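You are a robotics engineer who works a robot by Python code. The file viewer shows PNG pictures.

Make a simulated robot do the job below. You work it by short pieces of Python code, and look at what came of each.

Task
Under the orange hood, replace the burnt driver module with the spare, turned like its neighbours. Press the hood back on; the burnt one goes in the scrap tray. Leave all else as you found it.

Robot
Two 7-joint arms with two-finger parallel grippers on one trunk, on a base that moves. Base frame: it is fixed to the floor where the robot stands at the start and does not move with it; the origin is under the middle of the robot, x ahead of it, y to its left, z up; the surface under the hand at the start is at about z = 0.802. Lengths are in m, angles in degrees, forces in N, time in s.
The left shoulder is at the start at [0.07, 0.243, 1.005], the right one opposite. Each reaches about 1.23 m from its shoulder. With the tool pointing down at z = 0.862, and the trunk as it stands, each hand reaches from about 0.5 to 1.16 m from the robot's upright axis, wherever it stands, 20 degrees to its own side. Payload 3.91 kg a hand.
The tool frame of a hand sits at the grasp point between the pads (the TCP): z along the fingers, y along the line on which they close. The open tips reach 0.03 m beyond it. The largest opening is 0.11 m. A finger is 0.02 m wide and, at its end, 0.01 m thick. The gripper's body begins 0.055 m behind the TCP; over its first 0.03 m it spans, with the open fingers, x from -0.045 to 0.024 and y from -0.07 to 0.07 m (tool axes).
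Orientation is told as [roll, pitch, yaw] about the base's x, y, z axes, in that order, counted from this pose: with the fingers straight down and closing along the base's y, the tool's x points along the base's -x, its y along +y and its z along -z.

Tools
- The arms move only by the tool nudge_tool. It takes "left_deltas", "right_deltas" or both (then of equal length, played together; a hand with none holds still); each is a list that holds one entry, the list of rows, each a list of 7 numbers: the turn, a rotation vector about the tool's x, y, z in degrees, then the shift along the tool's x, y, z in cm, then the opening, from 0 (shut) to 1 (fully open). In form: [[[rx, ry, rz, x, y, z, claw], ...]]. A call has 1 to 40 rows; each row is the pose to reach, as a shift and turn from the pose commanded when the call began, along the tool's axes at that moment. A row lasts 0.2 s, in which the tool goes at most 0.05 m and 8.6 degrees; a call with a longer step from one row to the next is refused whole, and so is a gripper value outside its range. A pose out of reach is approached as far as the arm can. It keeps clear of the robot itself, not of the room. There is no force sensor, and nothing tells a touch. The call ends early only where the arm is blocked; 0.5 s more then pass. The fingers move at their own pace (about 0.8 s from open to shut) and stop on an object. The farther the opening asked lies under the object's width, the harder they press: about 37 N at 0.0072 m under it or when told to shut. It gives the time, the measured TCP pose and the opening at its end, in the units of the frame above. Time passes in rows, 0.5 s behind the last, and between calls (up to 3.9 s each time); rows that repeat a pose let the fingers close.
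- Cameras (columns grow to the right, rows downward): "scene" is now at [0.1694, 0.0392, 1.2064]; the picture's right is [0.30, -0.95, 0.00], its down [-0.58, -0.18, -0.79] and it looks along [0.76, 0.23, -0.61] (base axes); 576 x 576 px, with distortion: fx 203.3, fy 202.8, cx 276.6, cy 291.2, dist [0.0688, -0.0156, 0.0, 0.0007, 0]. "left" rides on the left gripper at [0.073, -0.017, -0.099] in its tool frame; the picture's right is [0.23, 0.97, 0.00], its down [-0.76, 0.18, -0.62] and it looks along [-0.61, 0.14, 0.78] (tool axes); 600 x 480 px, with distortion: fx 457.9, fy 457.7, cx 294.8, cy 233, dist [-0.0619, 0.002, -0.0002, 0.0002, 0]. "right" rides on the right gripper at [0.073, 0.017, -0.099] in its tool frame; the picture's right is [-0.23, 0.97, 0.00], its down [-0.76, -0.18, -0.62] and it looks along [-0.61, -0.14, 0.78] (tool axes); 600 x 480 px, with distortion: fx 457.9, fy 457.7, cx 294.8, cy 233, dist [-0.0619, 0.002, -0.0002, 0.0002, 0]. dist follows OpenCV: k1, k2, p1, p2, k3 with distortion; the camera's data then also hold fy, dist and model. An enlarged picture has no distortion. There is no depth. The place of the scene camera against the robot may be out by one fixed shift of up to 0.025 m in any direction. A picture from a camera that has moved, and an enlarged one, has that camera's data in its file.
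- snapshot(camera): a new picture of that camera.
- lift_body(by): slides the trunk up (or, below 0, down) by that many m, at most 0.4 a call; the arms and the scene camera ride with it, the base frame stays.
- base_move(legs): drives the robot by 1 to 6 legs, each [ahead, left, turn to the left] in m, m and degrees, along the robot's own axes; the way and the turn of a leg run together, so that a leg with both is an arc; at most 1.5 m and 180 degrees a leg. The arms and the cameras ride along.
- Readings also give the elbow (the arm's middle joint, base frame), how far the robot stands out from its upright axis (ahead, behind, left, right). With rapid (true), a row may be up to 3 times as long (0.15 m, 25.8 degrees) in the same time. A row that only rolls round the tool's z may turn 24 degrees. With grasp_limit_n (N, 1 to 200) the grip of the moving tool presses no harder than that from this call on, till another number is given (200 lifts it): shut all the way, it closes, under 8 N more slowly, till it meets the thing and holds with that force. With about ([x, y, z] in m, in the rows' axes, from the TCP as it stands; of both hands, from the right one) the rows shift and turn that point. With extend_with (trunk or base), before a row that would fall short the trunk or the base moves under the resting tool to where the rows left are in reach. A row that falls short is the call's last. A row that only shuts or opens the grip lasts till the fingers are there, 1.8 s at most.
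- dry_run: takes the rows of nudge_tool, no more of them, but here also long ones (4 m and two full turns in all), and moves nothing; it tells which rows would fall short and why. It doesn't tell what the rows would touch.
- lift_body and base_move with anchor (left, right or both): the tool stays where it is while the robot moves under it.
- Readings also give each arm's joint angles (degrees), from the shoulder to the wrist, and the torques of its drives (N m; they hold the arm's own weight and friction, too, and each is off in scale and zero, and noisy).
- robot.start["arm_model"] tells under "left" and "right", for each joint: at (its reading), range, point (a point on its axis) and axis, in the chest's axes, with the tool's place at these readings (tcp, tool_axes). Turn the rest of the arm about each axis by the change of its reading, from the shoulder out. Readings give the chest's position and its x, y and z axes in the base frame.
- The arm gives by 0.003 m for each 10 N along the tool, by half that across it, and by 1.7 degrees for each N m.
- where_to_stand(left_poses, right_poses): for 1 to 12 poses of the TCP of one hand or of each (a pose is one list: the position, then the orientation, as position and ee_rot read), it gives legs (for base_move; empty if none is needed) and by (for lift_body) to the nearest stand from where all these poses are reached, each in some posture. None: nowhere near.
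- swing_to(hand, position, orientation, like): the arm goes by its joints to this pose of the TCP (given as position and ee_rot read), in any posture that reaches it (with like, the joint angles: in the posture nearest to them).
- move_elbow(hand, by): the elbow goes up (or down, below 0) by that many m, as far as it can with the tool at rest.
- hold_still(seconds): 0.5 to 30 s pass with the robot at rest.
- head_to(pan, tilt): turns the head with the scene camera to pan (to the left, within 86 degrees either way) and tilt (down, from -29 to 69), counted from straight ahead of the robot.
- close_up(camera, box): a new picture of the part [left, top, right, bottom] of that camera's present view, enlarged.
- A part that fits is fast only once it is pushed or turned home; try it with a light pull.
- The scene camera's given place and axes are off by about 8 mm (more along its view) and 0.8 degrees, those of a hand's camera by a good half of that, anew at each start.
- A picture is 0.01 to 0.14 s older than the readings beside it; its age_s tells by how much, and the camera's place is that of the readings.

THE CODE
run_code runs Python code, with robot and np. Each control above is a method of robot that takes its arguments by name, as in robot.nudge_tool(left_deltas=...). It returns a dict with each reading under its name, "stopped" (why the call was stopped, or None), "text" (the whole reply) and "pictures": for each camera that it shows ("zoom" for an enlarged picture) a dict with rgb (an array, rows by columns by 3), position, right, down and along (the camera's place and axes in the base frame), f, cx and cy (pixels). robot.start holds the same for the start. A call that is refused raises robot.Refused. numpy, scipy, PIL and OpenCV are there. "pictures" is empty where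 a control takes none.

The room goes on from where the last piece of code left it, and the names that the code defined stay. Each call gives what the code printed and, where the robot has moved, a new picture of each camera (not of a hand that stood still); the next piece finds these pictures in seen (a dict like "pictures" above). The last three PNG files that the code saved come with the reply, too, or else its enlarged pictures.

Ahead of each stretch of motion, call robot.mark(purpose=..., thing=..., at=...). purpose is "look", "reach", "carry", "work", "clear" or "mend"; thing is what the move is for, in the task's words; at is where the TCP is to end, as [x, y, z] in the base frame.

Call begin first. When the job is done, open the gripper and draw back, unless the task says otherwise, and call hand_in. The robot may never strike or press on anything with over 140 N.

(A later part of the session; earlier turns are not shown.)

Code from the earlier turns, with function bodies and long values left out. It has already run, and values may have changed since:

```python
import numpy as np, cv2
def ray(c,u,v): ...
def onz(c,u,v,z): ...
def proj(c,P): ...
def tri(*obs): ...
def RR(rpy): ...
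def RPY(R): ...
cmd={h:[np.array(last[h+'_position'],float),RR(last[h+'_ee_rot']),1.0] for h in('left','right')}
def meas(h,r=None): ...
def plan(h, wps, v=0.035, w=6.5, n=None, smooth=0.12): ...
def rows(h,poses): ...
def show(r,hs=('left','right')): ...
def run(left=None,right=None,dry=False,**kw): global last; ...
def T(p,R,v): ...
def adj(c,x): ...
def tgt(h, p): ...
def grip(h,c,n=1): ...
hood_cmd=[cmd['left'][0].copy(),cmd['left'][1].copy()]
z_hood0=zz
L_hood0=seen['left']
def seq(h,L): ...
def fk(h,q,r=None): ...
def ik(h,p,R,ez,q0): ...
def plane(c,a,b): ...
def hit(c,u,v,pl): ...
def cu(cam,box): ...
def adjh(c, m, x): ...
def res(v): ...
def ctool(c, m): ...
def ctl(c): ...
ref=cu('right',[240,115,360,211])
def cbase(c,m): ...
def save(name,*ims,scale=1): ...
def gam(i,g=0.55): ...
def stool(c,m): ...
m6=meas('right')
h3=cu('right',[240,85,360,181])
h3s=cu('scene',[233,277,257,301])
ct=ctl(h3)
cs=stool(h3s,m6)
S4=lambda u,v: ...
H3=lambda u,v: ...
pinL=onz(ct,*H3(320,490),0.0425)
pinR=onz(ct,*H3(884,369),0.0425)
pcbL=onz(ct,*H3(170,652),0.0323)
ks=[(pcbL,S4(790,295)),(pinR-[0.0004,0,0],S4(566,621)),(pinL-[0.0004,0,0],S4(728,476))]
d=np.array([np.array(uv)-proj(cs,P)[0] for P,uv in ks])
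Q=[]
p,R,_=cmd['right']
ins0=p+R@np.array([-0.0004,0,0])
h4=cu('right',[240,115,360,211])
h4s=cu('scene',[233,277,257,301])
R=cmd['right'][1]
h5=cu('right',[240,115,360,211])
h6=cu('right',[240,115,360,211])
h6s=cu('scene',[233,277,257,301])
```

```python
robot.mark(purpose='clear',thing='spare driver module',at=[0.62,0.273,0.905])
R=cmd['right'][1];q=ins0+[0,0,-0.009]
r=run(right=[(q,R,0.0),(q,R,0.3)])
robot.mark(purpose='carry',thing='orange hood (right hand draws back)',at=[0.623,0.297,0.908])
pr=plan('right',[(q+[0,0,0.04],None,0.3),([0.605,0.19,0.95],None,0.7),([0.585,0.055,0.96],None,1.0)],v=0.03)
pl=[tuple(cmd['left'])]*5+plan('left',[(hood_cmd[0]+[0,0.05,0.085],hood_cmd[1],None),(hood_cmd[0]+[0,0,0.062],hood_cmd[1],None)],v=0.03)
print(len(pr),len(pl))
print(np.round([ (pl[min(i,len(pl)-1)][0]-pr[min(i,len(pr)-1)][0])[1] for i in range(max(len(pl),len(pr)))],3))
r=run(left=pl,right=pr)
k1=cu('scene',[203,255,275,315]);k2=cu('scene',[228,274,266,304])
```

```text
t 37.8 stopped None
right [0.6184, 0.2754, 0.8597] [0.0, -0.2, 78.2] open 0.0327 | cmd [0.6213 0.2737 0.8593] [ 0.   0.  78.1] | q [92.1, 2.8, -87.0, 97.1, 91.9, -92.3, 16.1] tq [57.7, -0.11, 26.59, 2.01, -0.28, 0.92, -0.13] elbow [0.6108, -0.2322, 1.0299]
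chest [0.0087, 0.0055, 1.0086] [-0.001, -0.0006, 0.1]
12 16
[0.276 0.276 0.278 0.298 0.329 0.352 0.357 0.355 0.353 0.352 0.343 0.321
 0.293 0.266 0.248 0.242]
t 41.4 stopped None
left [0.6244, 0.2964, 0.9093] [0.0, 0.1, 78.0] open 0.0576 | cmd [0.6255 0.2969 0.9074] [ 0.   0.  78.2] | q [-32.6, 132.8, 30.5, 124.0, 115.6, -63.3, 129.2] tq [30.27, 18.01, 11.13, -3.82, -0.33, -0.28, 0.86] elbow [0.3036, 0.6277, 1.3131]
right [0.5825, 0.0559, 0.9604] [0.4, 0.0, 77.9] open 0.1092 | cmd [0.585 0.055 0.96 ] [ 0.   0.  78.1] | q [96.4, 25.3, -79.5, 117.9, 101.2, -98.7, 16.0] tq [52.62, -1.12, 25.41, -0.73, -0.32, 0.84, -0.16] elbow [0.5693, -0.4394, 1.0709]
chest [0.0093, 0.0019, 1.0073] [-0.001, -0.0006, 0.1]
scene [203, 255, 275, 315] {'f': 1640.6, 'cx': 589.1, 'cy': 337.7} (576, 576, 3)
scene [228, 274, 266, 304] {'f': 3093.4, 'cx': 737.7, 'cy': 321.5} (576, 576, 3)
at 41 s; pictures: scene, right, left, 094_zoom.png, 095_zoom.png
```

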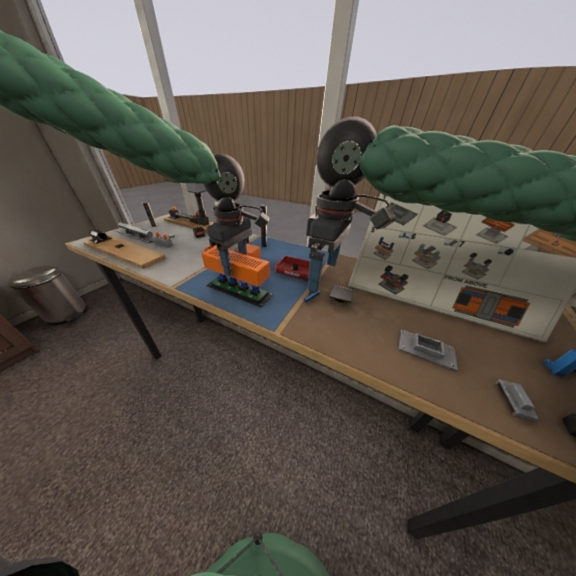

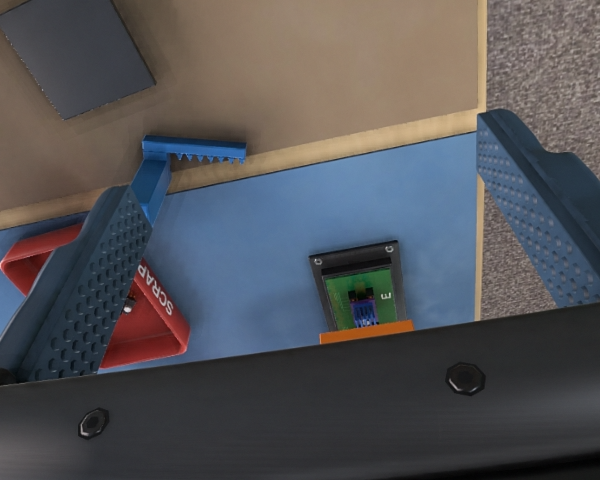

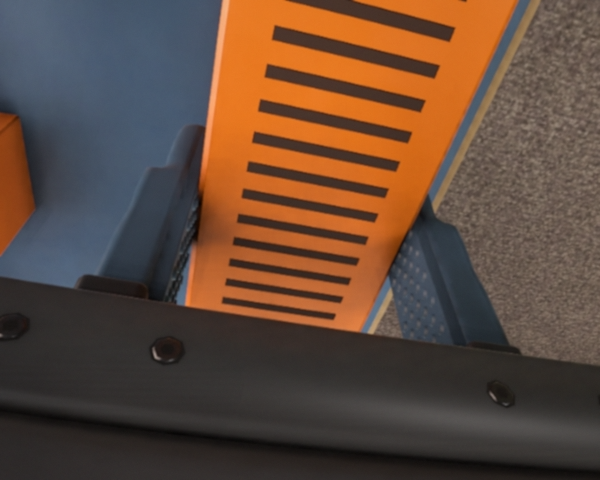

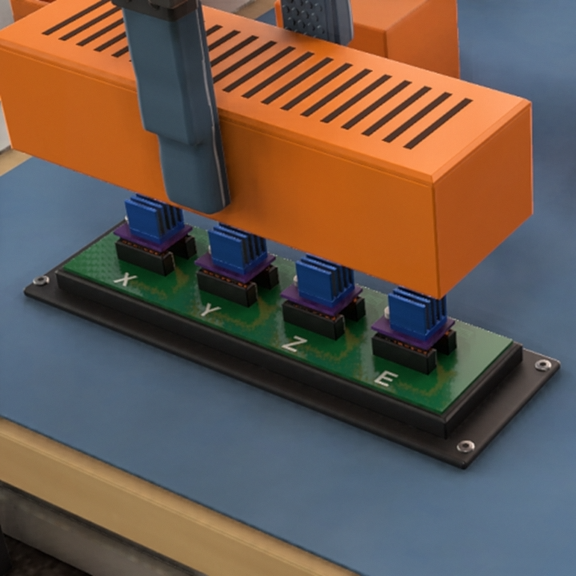

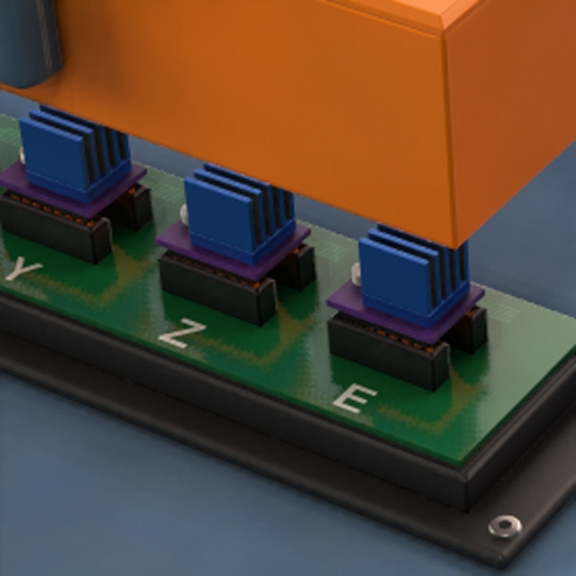

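```python
robot.mark(purpose='carry',thing='orange hood',at=[0.624,0.297,0.846])
pl=plan('left',[(hood_cmd[0]+[0,0,0.013],hood_cmd[1],None)],v=0.012)
r=run(left=pl);mh=meas('left')
k3=cu('scene',[190,220,290,320]);k4=cu('right',[295,225,420,325]);k5=cu('left',[0,0,600,480])
save('k3.png',z_hood0['rgb'][270:520,70:500],k3['rgb'][270:520,70:500],scale=1.8)
save('k4.png',gam(k4['rgb'],0.7),scale=1.8)
save('k5.png',L_hood0['rgb'],k5['rgb'])
```

```text
t 42.9 stopped None
left [0.6248, 0.2969, 0.8592] [0.0, 0.1, 78.0] open 0.0576 | cmd [0.6255 0.2969 0.8584] [ 0.   0.  78.2] | q [-36.6, 133.4, 29.2, 124.8, 111.3, -59.1, 131.4] tq [32.11, 16.44, 11.09, -2.58, -0.34, -0.31, 0.84] elbow [0.3233, 0.6276, 1.2986]
chest [0.0085, 0.0029, 1.01] [-0.001, -0.0006, 0.1]
scene [190, 220, 290, 320] {'f': 1175.0, 'cx': 496.5, 'cy': 409.1} (576, 576, 3)
right [295, 225, 420, 325] {'f': 2175.1, 'cx': -0.1, 'cy': 38.1} (479, 600, 3)
left [0, 0, 600, 480] {'f': 434.7, 'cx': 294.6, 'cy': 231.8} (479, 600, 3)
at 43 s; pictures: scene, left, k3.png, k4.png, k5.png
```

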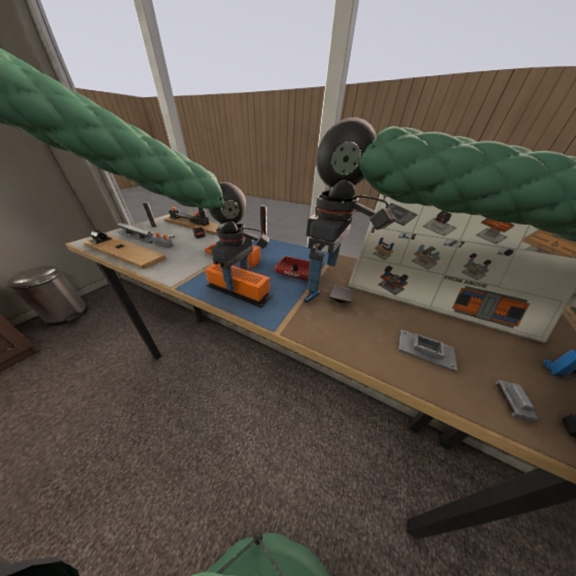

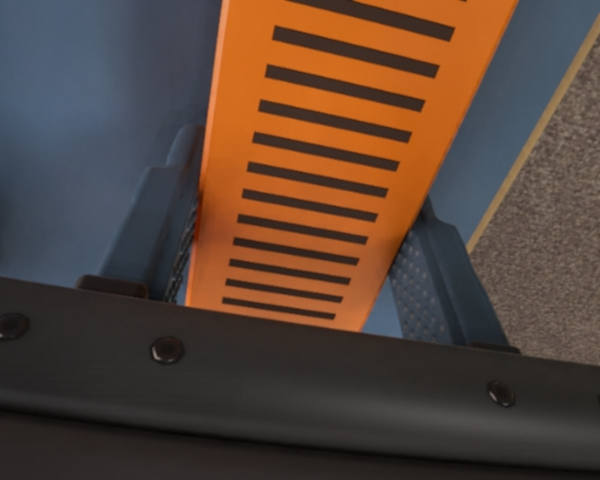

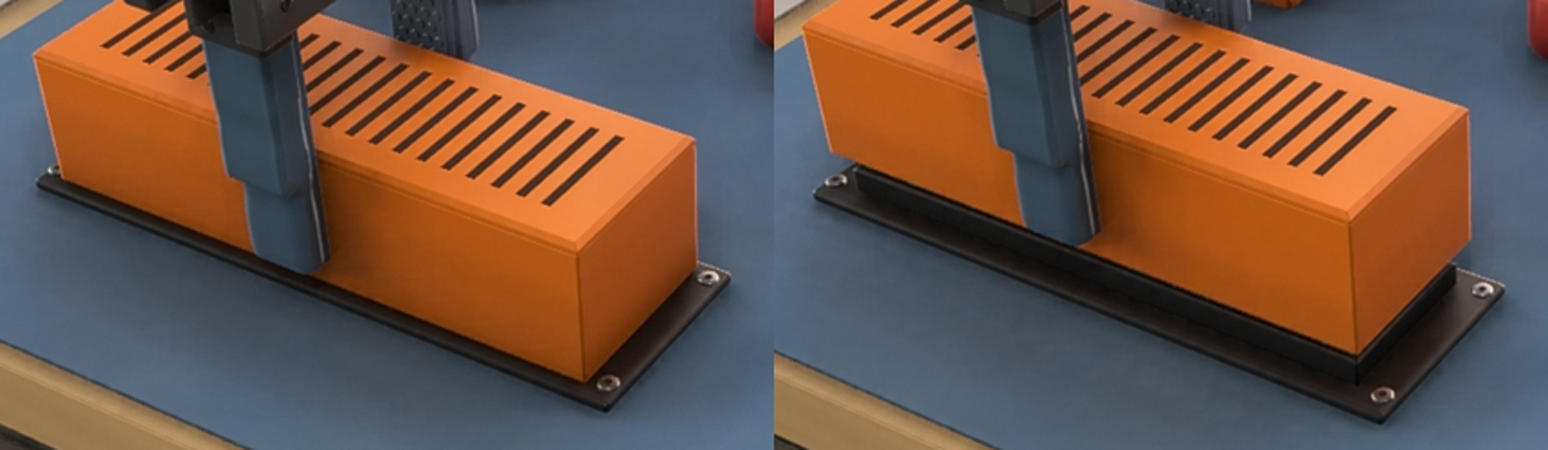

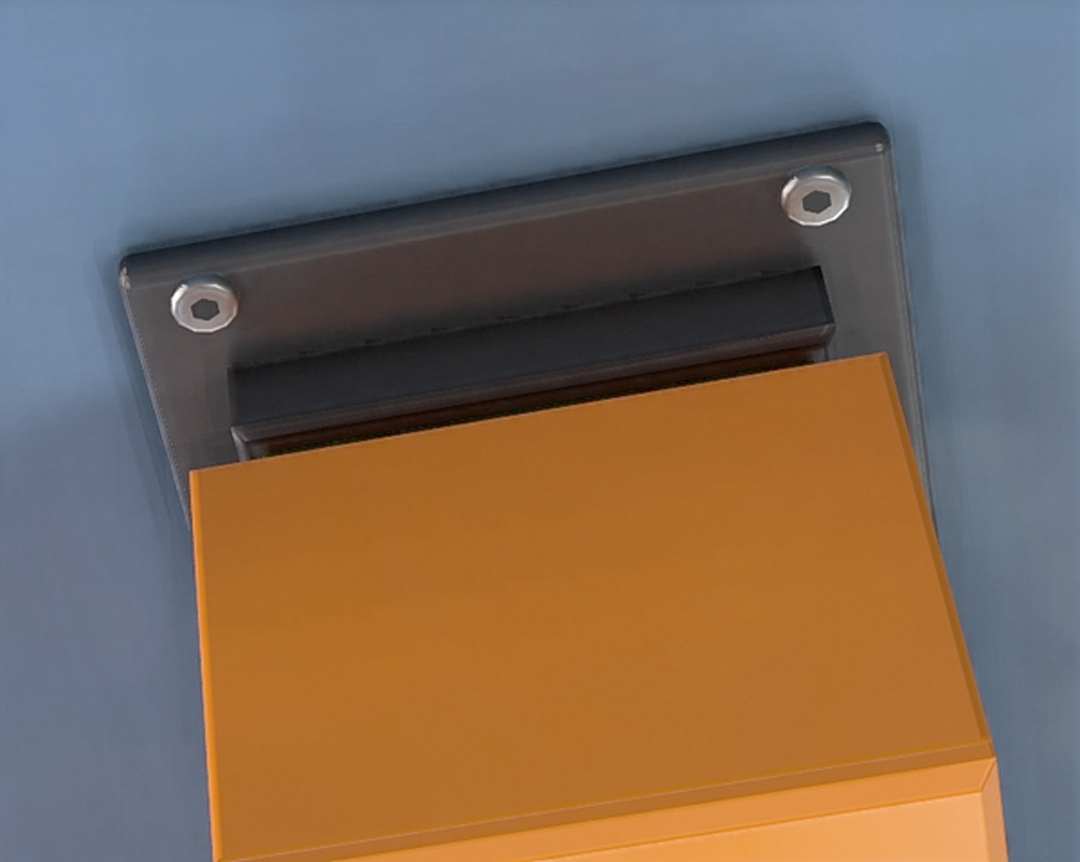

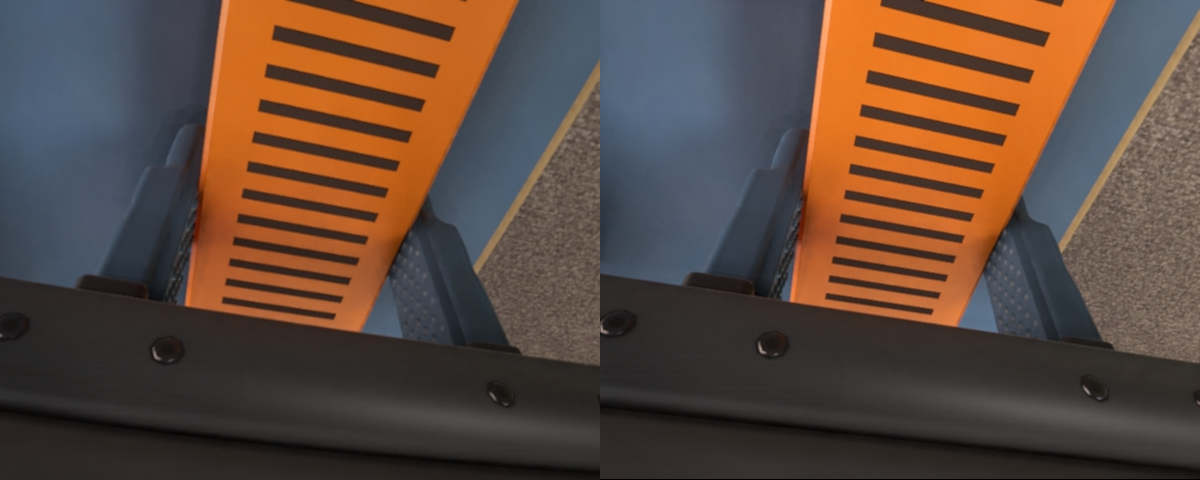

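```python
robot.mark(purpose='work',thing='orange hood, press on',at=[0.624,0.297,0.846])
R=hood_cmd[1]
r=run(left=[(hood_cmd[0]+[0,0,d],R,0.0) for d in(0.0115,0.009,0.0065,0.004,0.002,0.0,-0.002,-0.004,-0.006,-0.0075,-0.0075)])
k6=cu('scene',[190,220,290,320]);k7=cu('right',[295,225,420,325])
save('k6.png',z_hood0['rgb'][270:520,70:500],k6['rgb'][270:520,70:500],scale=1.8)
save('k7.png',gam(k7['rgb'],0.7),scale=1.5)
```

```text
t 45.1 stopped None
left [0.6236, 0.2955, 0.8467] [0.1, 0.0, 78.0] open 0.0576 | cmd [0.6255 0.2969 0.8379] [ 0.   0.  78.2] | q [-37.9, 133.7, 28.7, 124.7, 110.2, -57.9, 131.9] tq [22.94, 18.88, 4.27, 2.02, -0.2, -1.34, 1.06] elbow [0.3339, 0.6205, 1.2971]
chest [0.0096, 0.0019, 1.0093] [-0.001, -0.0006, 0.1]
scene [190, 220, 290, 320] {'f': 1175.0, 'cx': 496.5, 'cy': 409.1} (576, 576, 3)
right [295, 225, 420, 325] {'f': 2175.1, 'cx': -0.1, 'cy': 38.1} (479, 600, 3)
at 45 s; pictures: scene, left, k6.png, k7.png
```

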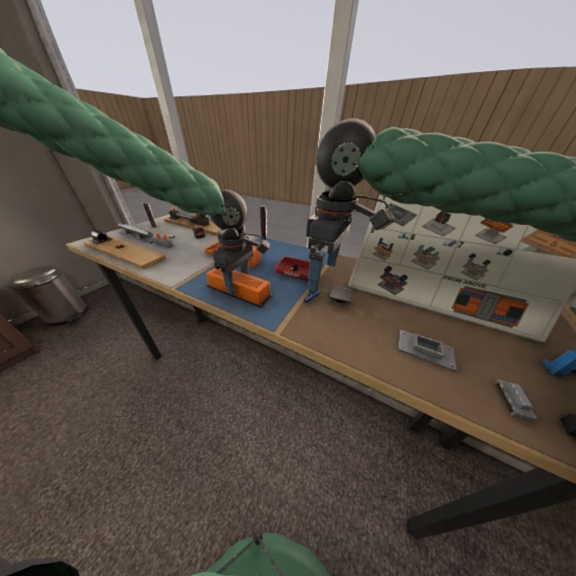

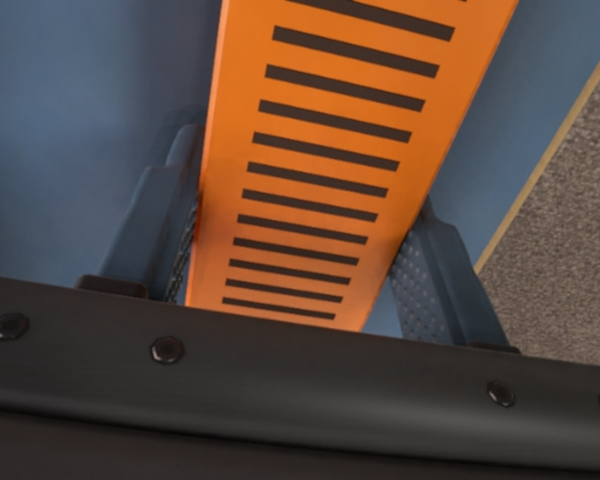

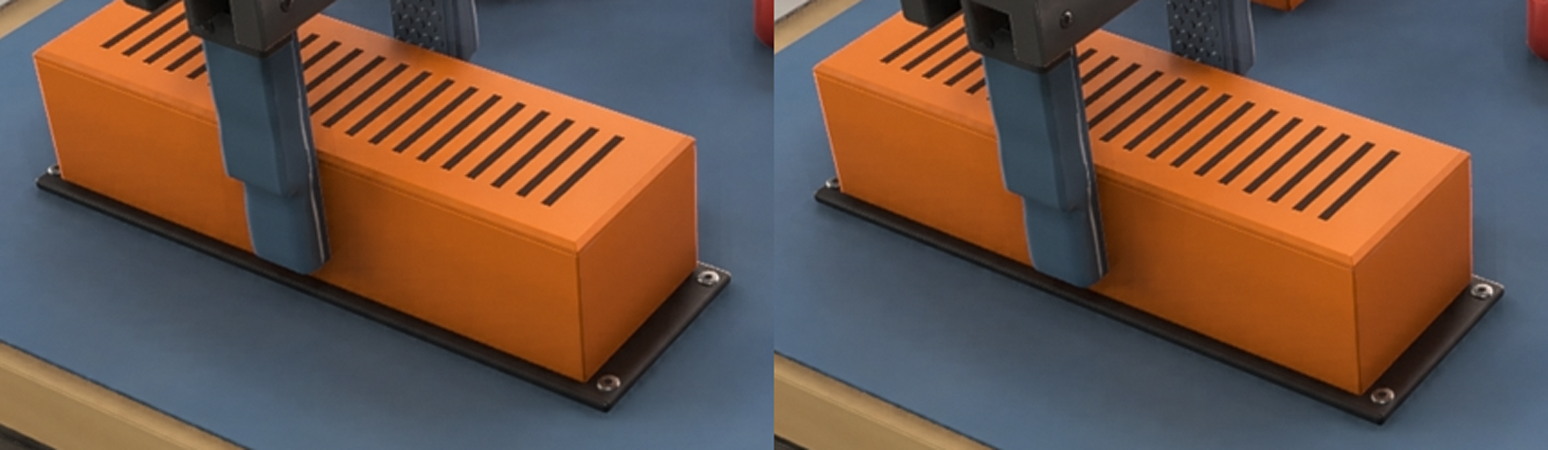

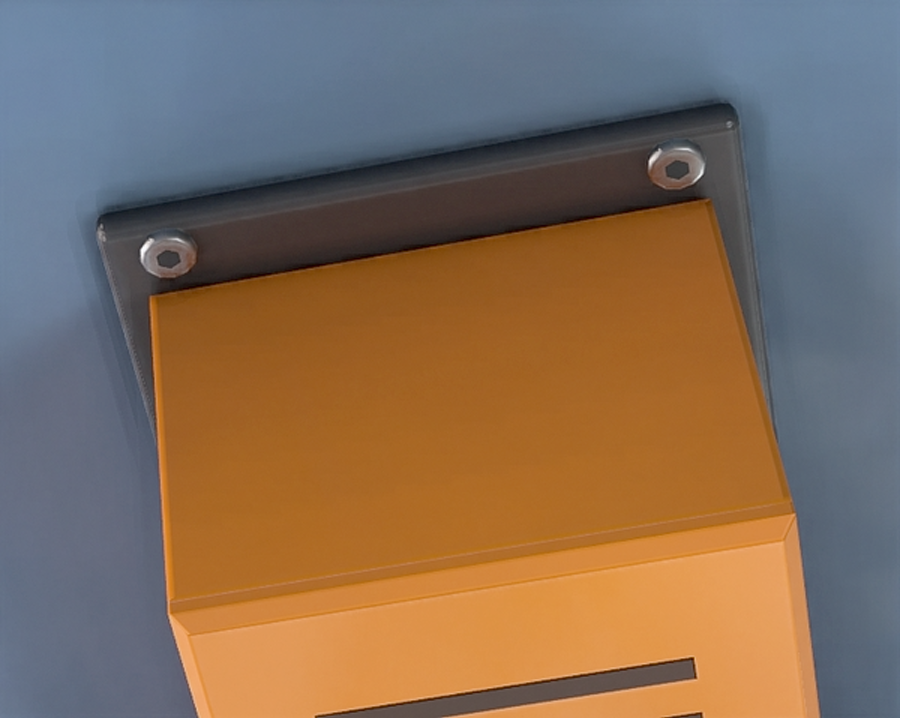

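```python
r=run(left=[(hood_cmd[0]+[0,0,d],R,0.0) for d in(-0.004,0.0,0.0018,0.0024)])
k8=cu('right',[295,225,420,325]);k9=cu('scene',[190,220,290,320])
save('k8.png',gam(k7['rgb'],0.7),gam(k8['rgb'],0.7))
save('k9.png',k6['rgb'][270:520,70:500],k9['rgb'][270:520,70:500],scale=1.8)
```

```text
t 46.0 stopped None
left [0.6236, 0.2955, 0.8467] [0.1, 0.1, 78.0] open 0.0576 | cmd [0.6255 0.2969 0.8478] [ 0.   0.  78.2] | q [-37.6, 133.7, 28.6, 125.0, 110.3, -57.9, 132.0] tq [37.15, 11.09, 13.2, -3.94, -0.32, 0.4, 0.58] elbow [0.3299, 0.6211, 1.294]
chest [0.0105, 0.0015, 1.0084] [-0.001, -0.0006, 0.1]
right [295, 225, 420, 325] {'f': 2175.1, 'cx': -0.1, 'cy': 38.1} (479, 600, 3)
scene [190, 220, 290, 320] {'f': 1175.0, 'cx': 496.5, 'cy': 409.1} (576, 576, 3)
at 46 s; pictures: scene, k8.png, k9.png
```

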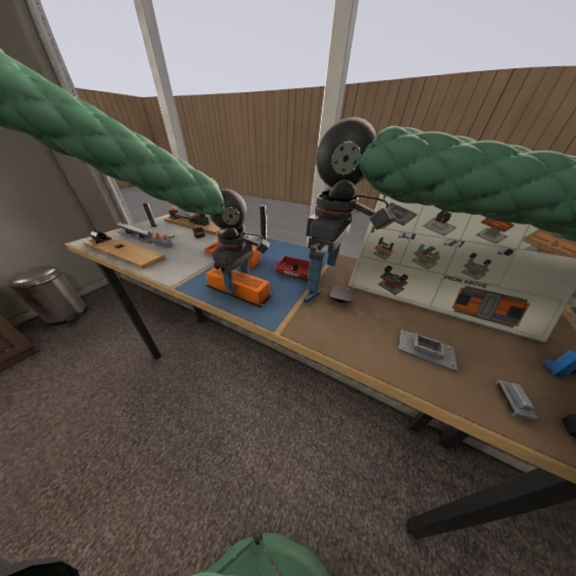

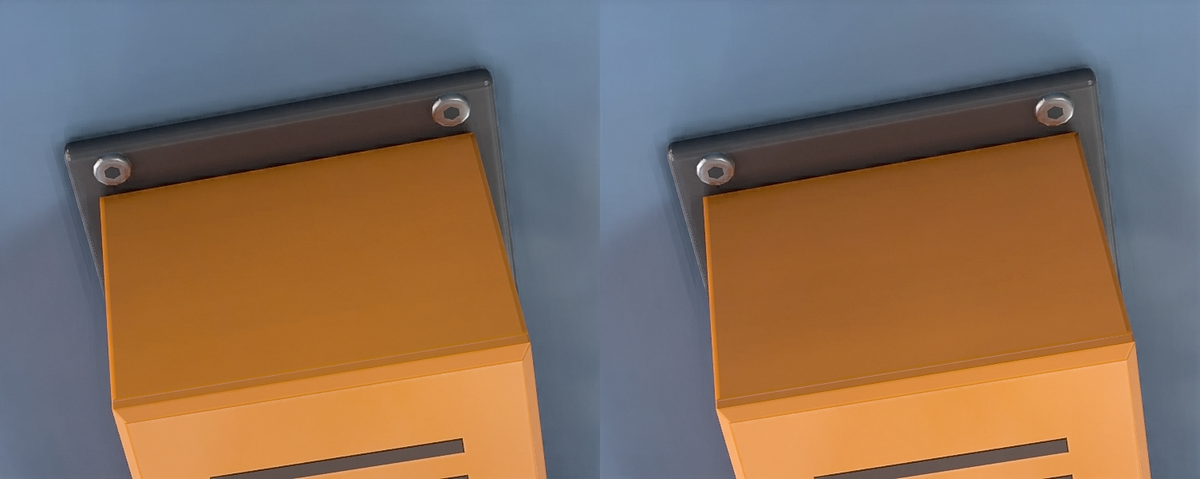

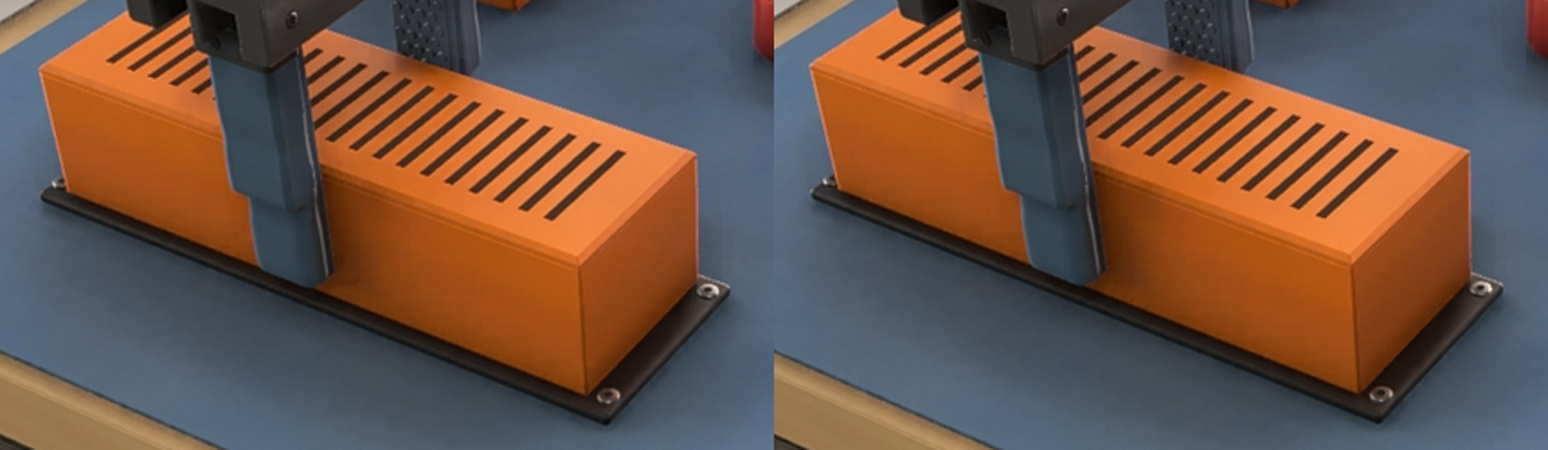

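```python
robot.mark(purpose='clear',thing='orange hood',at=[0.59,0.40,0.99])
q=hood_cmd[0]+[0,0,-0.0005]
r=run(left=[(q,R,0.0),(q,R,0.85)])
r=run(left=plan('left',[(q+[0,0,0.06],None,0.85),([0.59,0.40,0.99],None,1.0)],v=0.03))
e1=cu('scene',[190,190,340,340]);e2=cu('scene',[200,245,290,320]);e3=cu('scene',[320,200,576,456])
```

```text
t 46.7 stopped None
left [0.6239, 0.2956, 0.8465] [0.0, 0.2, 78.1] open 0.0935 | cmd [0.6255 0.2969 0.8449] [ 0.   0.  78.2] | q [-37.7, 133.7, 28.6, 124.9, 110.3, -57.8, 132.0] tq [32.57, 16.38, 10.23, -1.75, -0.4, -0.43, 0.82] elbow [0.3345, 0.6215, 1.296]
chest [0.01, 0.0016, 1.0088] [-0.001, -0.0006, 0.1]
t 48.8 stopped None
left [0.5899, 0.3971, 0.9908] [0.1, 0.1, 78.0] open 0.1076 | cmd [0.59 0.4  0.99] [ 0.   0.  78.2] | q [-18.3, 120.5, 26.0, 123.2, 116.8, -78.2, 120.2] tq [24.29, 26.69, 11.9, -4.05, -0.42, -0.41, 0.83] elbow [0.1918, 0.7017, 1.2723]
chest [0.0088, 0.0031, 1.0074] [-0.001, -0.0006, 0.1]
scene [190, 190, 340, 340] {'f': 787.8, 'cx': 331.9, 'cy': 387.1} (576, 576, 3)
scene [200, 245, 290, 320] {'f': 1310.4, 'cx': 489.5, 'cy': 343.5} (576, 576, 3)
scene [320, 200, 576, 456] {'f': 470.1, 'cx': -81.7, 'cy': 208.1} (576, 576, 3)
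at 49 s; pictures: scene, left, 112_zoom.png, 113_zoom.png, 114_zoom.png
```

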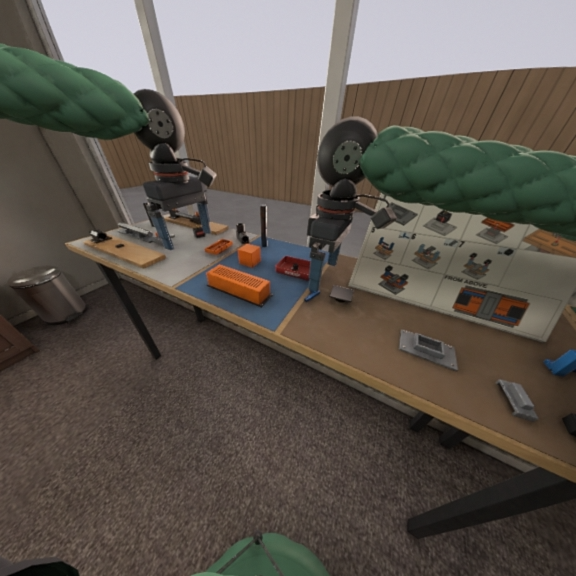

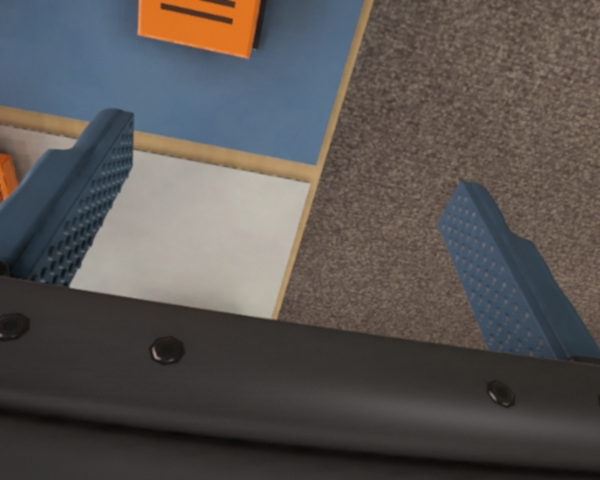

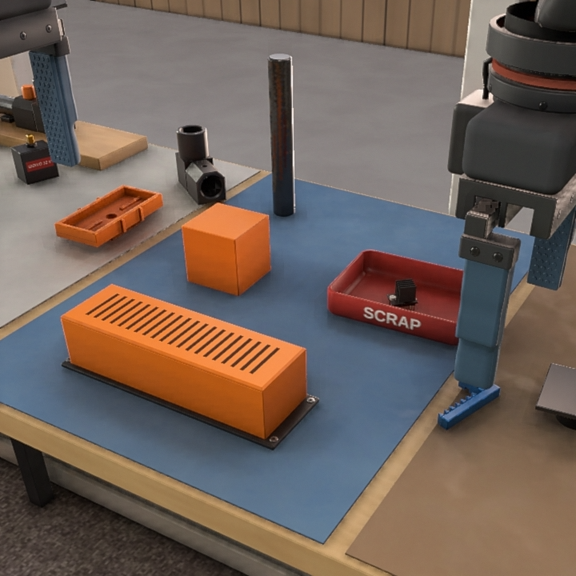

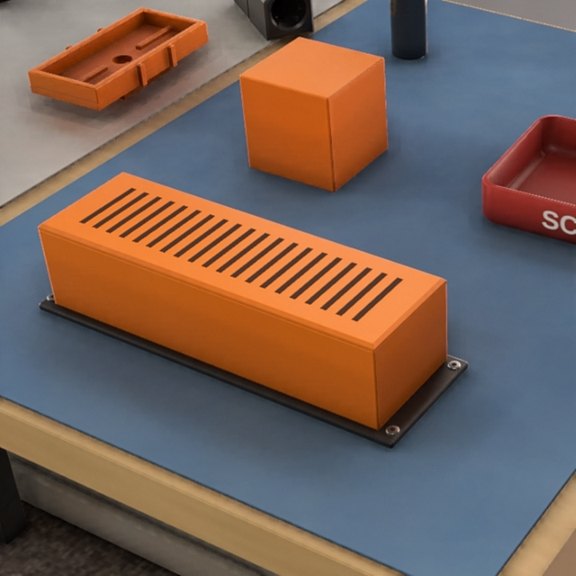

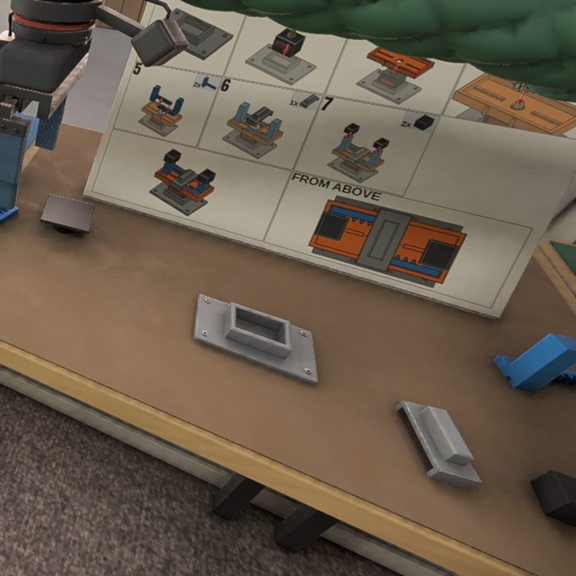

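Request:
hand_in()

```text
Handed in.
```

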